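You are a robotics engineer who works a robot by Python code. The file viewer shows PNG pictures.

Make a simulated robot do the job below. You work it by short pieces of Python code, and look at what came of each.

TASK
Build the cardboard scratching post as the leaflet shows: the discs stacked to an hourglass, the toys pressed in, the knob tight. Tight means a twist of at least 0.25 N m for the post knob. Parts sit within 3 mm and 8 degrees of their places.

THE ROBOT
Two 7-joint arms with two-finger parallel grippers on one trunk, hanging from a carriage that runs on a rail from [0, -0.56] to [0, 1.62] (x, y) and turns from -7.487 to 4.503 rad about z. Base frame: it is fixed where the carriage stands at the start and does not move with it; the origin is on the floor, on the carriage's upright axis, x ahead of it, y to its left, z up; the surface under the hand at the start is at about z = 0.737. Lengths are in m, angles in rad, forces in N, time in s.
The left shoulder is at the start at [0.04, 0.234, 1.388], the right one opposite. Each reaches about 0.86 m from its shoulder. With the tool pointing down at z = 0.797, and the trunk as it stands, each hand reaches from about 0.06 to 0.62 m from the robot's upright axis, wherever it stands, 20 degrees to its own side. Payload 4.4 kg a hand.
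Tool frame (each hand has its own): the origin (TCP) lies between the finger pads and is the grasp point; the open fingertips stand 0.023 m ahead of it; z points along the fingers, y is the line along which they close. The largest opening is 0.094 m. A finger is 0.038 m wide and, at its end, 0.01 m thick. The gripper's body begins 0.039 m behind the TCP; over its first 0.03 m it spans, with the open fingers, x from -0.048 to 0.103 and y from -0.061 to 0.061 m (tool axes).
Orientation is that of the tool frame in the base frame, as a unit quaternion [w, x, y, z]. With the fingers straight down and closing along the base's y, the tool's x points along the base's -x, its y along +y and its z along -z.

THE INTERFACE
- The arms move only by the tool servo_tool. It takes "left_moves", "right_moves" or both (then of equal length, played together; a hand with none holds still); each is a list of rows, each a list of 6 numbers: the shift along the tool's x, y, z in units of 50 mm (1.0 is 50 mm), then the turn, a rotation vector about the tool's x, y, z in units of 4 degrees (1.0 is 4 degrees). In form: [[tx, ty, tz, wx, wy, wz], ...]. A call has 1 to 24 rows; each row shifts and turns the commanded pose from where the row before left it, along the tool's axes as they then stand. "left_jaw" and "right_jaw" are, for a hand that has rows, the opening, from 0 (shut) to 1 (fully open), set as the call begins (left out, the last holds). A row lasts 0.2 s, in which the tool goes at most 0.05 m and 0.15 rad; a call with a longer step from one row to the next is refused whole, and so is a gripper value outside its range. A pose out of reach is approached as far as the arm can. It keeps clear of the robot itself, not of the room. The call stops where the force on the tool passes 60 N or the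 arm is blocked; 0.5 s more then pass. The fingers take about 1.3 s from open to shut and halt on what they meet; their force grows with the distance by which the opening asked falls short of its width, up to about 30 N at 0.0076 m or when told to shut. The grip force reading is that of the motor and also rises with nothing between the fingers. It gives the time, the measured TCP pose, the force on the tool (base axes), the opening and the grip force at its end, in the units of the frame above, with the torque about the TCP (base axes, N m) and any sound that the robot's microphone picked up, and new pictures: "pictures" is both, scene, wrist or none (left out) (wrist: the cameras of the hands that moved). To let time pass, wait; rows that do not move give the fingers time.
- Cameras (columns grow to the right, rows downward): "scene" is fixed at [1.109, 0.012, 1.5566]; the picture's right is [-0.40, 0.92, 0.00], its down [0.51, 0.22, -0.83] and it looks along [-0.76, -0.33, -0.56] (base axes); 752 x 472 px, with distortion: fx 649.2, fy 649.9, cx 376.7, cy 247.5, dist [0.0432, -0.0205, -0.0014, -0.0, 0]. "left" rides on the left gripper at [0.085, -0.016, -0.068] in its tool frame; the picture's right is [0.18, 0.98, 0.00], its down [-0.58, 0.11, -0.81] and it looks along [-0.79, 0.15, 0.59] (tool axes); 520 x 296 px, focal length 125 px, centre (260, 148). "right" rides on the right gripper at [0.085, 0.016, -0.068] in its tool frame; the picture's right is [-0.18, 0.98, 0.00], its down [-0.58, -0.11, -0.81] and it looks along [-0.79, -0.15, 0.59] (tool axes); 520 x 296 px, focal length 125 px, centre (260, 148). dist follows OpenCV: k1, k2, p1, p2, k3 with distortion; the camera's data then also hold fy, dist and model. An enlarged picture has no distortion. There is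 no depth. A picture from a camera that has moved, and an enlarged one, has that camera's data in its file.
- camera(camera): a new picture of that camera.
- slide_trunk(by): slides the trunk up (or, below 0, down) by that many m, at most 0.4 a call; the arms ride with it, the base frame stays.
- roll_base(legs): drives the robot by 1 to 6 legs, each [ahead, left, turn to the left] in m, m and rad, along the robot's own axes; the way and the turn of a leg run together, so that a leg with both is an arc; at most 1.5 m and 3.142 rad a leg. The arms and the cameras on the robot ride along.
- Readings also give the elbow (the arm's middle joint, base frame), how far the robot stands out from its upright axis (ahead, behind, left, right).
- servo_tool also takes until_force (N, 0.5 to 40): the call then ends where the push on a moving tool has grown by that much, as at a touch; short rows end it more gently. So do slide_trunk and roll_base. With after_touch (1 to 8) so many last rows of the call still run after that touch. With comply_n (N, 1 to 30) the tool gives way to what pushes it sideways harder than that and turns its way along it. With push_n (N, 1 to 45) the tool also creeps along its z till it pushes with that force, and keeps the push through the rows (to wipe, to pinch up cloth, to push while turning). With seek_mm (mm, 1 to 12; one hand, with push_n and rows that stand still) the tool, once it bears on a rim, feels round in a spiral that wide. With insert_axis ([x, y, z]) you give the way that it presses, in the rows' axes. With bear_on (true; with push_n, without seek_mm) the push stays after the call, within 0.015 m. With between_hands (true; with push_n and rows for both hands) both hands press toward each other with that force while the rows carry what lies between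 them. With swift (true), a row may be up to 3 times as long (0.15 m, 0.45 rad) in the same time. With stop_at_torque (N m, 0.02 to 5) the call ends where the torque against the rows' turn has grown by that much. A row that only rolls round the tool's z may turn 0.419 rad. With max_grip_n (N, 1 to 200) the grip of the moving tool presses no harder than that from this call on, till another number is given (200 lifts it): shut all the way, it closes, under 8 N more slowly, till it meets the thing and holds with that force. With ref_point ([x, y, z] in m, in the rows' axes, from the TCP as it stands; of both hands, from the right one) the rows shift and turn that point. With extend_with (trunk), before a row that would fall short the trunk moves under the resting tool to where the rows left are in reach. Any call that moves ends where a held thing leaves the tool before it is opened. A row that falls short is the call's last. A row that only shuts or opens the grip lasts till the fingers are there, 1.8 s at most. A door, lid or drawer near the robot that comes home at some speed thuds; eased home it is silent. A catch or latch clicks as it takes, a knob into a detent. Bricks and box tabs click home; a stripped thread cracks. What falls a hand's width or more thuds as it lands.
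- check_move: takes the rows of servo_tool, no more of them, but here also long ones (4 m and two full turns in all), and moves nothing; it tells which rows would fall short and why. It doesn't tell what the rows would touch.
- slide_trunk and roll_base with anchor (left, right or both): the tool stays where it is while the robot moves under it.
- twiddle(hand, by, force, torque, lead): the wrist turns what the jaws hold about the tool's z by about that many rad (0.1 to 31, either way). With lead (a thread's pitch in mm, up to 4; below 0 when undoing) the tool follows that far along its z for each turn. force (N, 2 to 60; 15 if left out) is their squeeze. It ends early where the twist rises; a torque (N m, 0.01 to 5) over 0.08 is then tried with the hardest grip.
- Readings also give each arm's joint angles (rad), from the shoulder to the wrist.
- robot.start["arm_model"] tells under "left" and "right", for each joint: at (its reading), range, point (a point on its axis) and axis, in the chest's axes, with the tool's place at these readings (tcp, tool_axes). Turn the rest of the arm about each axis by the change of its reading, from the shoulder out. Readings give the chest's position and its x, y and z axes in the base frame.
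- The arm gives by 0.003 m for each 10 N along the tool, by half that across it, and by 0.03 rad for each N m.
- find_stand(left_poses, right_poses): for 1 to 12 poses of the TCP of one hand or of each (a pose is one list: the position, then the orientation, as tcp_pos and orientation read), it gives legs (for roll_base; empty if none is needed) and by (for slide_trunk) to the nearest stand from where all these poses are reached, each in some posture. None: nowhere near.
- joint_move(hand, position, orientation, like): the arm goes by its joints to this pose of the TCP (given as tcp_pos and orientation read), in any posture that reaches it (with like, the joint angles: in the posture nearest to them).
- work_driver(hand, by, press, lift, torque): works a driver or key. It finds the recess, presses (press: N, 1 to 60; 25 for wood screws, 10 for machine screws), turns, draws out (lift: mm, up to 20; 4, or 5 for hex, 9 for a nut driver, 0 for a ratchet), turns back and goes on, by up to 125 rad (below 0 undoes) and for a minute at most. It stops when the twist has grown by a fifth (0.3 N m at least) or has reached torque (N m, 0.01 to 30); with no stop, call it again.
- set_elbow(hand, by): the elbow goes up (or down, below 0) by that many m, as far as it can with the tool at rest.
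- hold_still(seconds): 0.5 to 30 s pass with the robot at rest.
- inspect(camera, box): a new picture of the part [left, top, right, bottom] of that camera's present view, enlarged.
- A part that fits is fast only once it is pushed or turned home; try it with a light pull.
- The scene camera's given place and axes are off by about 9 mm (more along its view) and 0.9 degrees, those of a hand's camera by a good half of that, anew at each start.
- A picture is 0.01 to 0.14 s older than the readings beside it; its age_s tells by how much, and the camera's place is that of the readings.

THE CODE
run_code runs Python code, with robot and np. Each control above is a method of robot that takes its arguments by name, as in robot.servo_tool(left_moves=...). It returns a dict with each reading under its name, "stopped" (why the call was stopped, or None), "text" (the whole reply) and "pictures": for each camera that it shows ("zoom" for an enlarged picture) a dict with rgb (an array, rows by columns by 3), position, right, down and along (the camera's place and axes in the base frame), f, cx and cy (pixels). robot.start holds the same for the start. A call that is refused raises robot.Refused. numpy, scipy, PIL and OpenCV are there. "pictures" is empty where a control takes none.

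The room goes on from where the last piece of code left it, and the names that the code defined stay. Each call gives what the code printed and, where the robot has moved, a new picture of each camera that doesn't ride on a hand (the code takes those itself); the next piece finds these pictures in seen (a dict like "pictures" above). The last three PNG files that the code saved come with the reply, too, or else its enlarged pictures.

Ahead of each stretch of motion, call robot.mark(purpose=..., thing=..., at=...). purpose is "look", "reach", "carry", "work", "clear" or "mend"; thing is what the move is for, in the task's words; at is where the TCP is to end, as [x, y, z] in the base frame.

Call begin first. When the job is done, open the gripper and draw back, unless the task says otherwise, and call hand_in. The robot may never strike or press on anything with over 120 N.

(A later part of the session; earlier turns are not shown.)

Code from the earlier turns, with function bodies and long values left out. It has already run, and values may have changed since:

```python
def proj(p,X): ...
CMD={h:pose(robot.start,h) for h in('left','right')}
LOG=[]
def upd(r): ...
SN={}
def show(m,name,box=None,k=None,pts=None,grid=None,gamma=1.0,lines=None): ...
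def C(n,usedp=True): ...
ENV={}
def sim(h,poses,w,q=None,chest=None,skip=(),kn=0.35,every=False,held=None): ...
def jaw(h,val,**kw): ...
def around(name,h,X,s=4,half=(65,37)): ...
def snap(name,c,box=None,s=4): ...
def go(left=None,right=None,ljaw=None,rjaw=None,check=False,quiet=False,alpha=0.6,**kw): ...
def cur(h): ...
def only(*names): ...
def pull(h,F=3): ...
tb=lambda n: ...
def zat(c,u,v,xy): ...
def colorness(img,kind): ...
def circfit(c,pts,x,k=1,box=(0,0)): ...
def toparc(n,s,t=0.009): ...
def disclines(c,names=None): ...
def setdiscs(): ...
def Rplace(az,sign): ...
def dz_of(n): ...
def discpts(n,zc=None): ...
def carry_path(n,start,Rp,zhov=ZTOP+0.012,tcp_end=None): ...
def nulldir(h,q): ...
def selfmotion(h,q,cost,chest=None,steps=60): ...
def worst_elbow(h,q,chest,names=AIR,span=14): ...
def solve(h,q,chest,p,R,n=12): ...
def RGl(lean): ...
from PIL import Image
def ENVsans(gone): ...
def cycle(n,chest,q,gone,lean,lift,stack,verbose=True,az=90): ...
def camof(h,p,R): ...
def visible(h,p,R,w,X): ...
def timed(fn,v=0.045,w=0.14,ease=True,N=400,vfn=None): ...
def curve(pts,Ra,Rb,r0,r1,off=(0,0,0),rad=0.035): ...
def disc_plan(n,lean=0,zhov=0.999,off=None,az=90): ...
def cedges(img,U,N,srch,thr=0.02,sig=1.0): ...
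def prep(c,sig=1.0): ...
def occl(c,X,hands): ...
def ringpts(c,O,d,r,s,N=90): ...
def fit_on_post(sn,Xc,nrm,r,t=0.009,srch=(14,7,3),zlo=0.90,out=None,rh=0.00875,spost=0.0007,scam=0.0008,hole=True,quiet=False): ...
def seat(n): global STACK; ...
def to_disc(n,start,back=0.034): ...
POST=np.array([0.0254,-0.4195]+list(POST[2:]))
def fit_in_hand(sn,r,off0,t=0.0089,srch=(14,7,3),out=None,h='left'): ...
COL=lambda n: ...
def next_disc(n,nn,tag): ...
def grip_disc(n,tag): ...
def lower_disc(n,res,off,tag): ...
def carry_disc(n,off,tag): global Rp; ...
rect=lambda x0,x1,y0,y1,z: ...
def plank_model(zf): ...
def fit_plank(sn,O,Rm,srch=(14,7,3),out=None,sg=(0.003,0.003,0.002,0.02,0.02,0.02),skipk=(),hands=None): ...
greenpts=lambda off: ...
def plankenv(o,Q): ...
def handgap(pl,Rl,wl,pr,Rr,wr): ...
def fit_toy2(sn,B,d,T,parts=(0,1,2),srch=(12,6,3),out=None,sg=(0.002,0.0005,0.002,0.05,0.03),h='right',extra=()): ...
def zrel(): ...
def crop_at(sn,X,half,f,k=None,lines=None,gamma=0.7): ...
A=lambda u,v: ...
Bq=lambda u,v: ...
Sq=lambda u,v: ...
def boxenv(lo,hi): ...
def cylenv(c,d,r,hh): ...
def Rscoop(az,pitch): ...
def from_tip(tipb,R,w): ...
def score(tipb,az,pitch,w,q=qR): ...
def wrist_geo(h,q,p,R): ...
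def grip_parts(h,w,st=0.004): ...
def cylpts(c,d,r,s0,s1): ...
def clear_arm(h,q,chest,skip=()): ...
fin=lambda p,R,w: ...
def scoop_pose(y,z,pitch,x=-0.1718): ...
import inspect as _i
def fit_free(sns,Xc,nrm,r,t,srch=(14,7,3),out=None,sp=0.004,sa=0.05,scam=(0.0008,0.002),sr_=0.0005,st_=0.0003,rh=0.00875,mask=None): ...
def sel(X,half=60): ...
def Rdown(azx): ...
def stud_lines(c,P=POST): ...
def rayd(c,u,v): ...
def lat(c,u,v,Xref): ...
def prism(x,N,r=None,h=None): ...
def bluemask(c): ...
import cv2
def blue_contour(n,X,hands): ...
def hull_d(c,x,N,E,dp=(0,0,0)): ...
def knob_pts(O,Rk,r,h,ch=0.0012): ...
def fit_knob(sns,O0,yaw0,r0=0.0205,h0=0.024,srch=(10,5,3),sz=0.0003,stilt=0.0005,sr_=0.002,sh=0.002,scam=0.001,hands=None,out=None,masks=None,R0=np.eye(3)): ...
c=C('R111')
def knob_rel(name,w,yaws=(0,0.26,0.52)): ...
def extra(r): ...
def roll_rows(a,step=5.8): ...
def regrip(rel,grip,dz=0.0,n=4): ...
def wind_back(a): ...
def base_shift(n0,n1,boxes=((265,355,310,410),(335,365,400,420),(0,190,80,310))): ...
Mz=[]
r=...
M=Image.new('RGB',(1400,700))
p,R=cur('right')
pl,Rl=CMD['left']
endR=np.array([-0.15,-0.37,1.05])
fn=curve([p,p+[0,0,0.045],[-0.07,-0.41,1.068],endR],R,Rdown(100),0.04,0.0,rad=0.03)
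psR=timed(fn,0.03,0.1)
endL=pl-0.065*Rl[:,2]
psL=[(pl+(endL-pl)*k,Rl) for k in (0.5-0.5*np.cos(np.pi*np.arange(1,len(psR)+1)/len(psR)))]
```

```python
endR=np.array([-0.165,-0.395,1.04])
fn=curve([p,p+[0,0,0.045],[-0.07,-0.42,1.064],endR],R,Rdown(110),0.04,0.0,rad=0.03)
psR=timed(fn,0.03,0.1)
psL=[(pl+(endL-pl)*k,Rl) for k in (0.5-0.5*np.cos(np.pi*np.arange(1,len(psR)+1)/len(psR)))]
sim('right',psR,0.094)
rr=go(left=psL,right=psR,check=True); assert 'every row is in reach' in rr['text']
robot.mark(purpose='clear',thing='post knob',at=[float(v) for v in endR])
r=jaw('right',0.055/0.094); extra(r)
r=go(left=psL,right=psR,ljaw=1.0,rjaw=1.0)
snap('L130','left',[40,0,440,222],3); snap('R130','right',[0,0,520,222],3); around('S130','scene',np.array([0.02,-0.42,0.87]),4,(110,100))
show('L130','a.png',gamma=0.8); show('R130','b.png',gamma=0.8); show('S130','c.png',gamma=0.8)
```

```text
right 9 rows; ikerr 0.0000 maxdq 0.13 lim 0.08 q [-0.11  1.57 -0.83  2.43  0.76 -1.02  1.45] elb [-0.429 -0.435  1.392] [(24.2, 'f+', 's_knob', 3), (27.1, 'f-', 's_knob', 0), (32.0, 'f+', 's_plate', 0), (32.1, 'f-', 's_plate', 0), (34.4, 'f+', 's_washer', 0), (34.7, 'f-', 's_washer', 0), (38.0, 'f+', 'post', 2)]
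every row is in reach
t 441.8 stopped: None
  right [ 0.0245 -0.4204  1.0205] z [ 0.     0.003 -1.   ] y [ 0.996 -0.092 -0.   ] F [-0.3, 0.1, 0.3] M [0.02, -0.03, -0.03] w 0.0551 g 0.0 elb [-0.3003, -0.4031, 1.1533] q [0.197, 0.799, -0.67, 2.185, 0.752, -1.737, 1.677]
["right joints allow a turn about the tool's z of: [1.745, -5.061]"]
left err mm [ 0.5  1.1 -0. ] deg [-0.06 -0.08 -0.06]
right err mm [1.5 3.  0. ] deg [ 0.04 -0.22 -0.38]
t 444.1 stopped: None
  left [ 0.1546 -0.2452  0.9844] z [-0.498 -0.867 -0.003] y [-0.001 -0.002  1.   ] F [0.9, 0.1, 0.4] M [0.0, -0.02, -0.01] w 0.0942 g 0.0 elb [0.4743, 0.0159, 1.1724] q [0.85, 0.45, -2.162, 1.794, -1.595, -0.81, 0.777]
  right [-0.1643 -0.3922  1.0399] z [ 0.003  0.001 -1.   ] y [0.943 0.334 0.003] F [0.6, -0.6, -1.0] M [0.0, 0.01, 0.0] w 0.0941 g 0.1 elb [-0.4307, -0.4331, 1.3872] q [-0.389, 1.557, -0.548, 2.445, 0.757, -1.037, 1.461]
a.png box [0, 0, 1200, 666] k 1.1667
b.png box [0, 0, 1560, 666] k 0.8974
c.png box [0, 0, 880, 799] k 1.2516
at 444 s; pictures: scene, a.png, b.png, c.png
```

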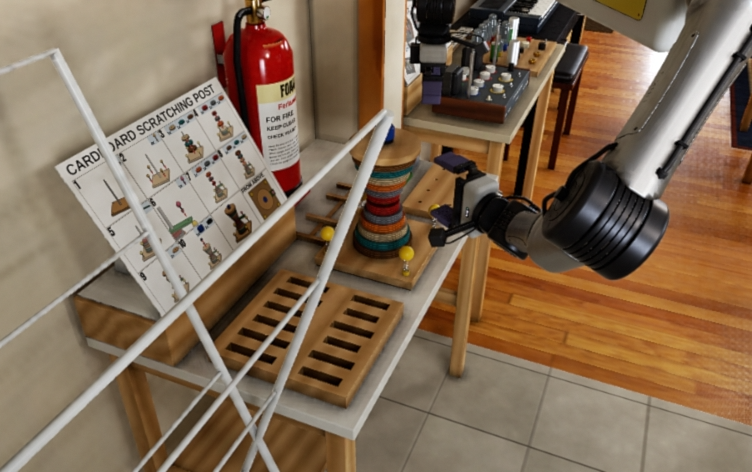

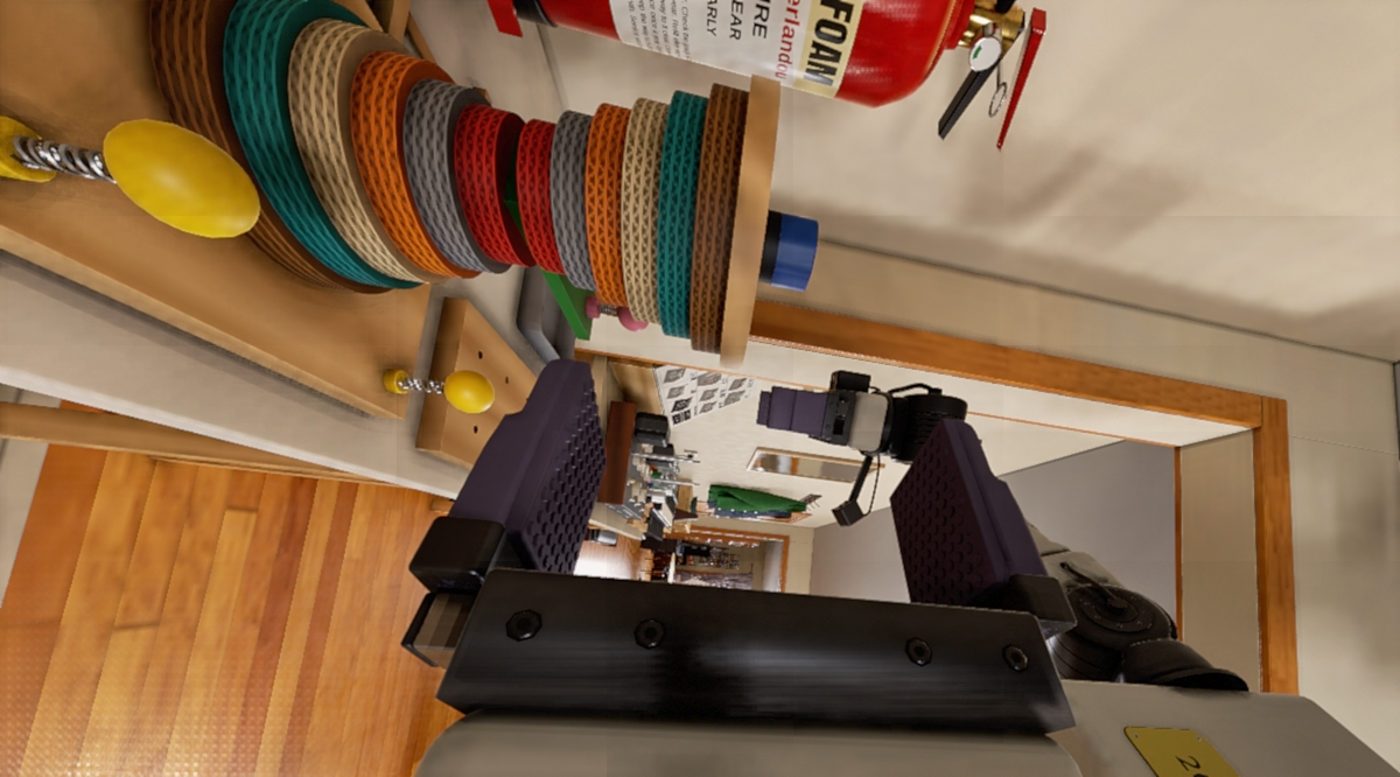

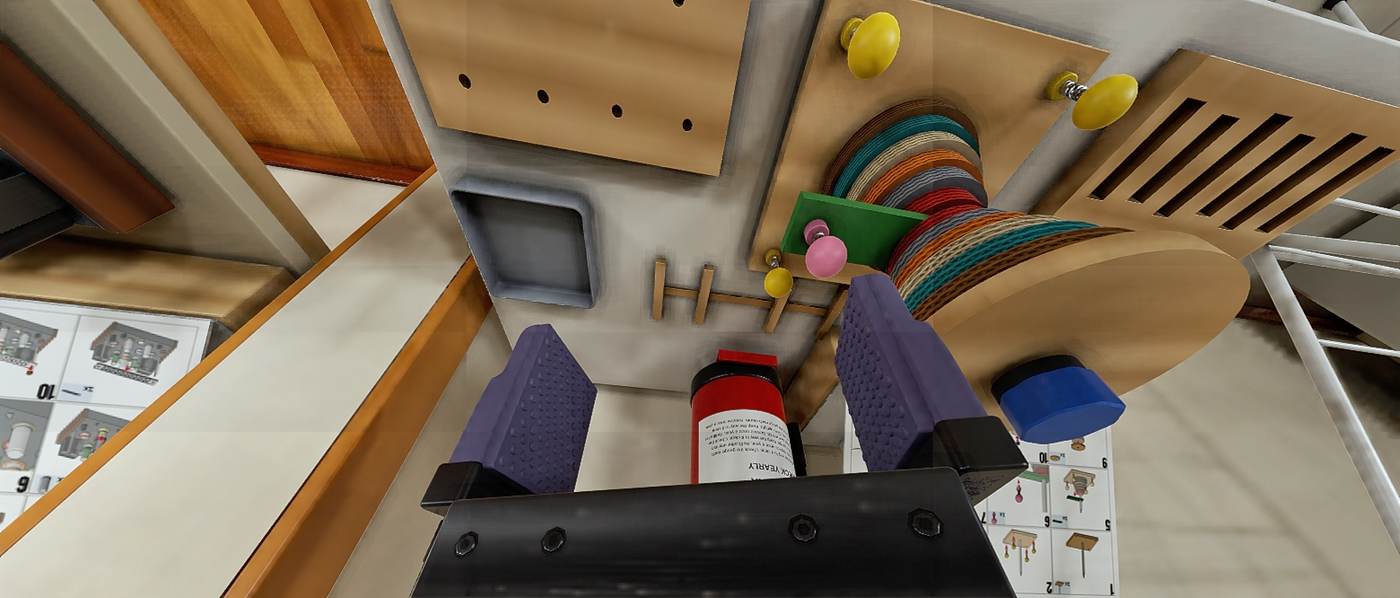

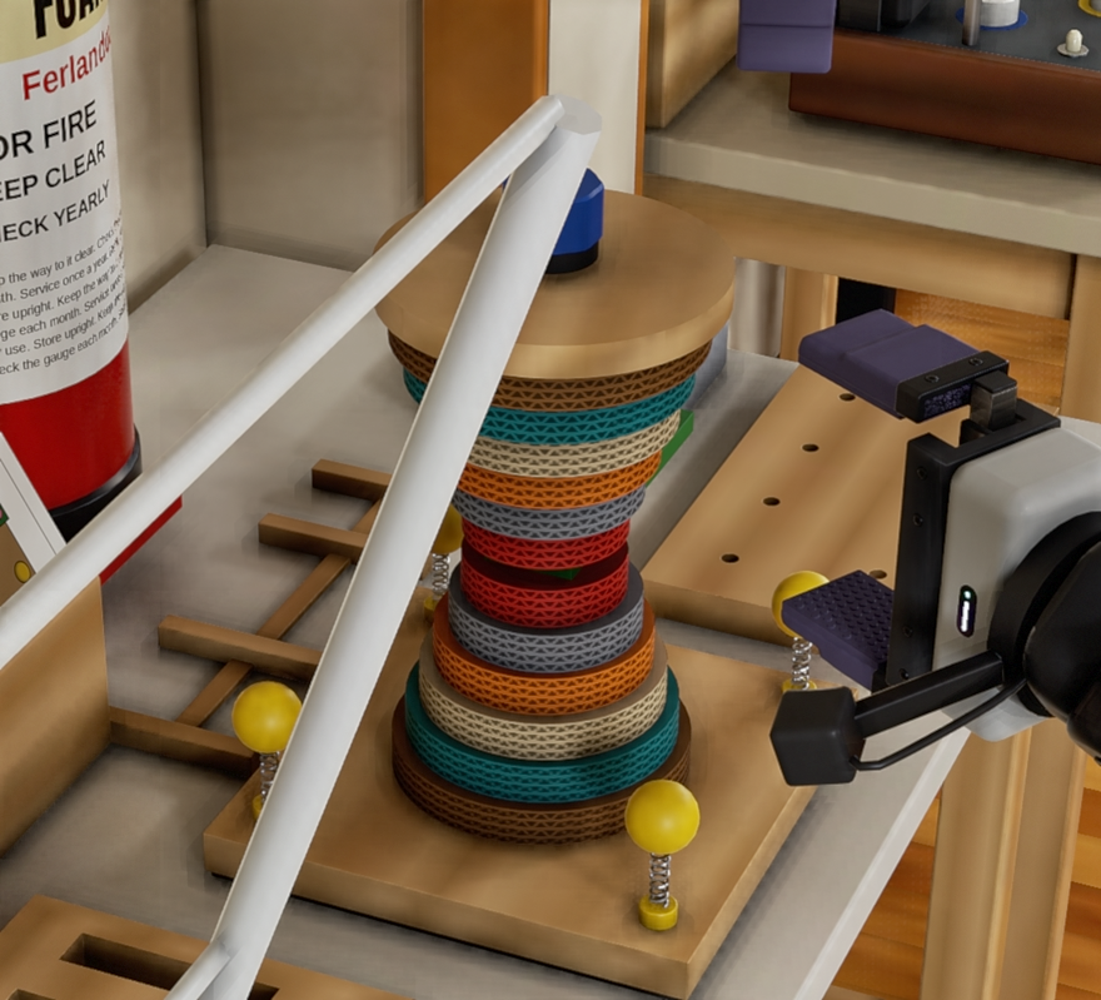

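```python
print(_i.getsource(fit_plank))
around('R131','right',np.array([-0.06,-0.42,0.84]),6,(65,74))
c=C('R131'); ztop=0.7433+6*0.018+0.010-0.0007
show('R131','a.png',gamma=0.8,grid=50,lines=[proj(c,np.array([[x_,POST[1]+s,ztop] for x_ in(-0.11,0.0)])) for s in(-0.02,0,0.02)])
snap('S131','scene',[50,70,300,320],4); show('S131','b.png')
```

```text
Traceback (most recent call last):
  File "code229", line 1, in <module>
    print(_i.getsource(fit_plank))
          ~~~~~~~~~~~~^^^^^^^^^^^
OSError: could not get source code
at 444 s; pictures: none, as the robot has not moved
```

```python
around('R131','right',np.array([-0.06,-0.42,0.84]),6,(65,74))
c=C('R131'); ztop=0.7433+6*0.018+0.010-0.0007
show('R131','a.png',gamma=0.8,grid=50,lines=[proj(c,np.array([[x_,POST[1]+s,ztop] for x_ in(-0.11,0.0)])) for s in(-0.02,0,0.02)])
snap('S131','scene',[50,70,300,320],4); show('S131','b.png')
```

```text
a.png box [0, 0, 781, 889] k 1.1249
b.png box [0, 0, 998, 998] k 1.002
at 444 s; pictures: a.png, b.png
```

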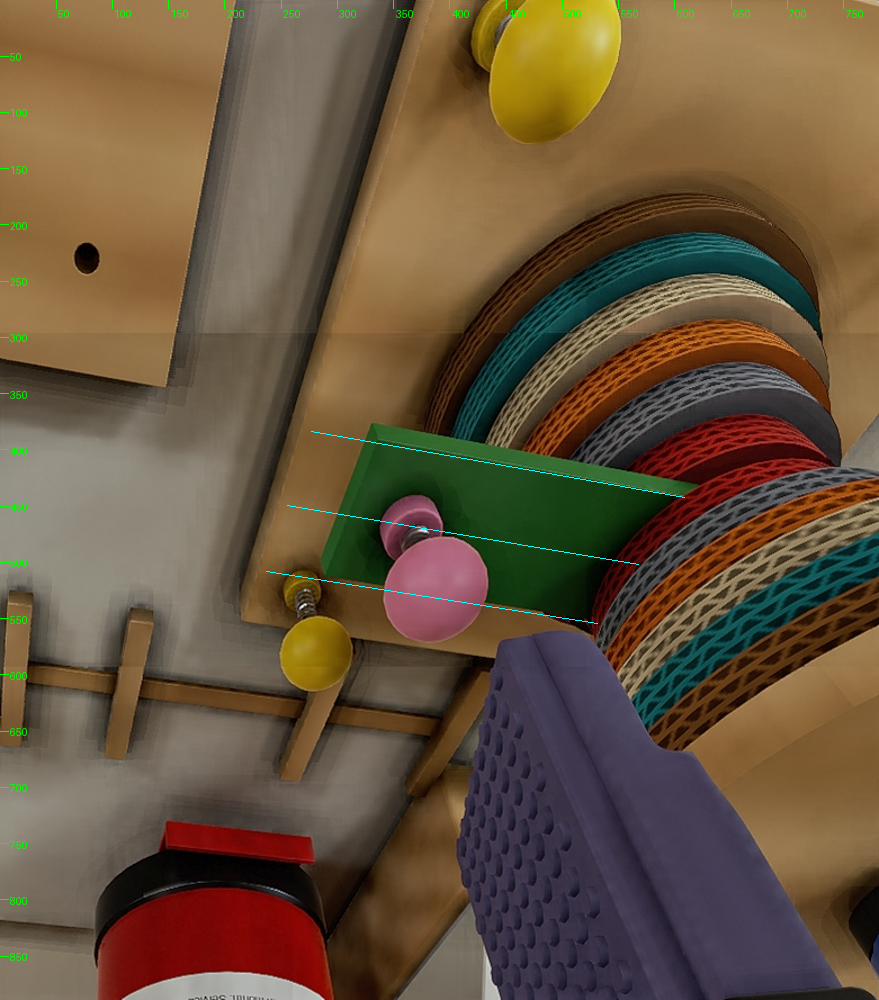

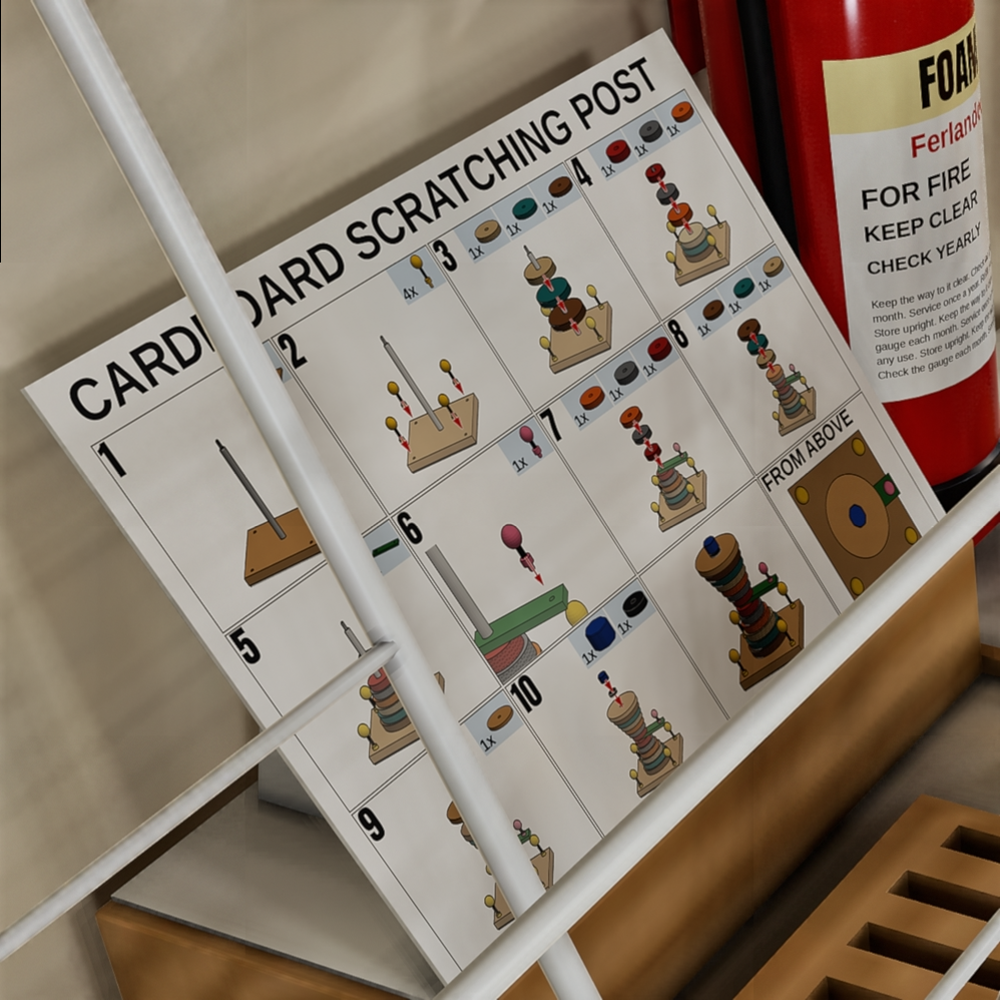

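Request:
hand_in()

```text
Handed in.
```

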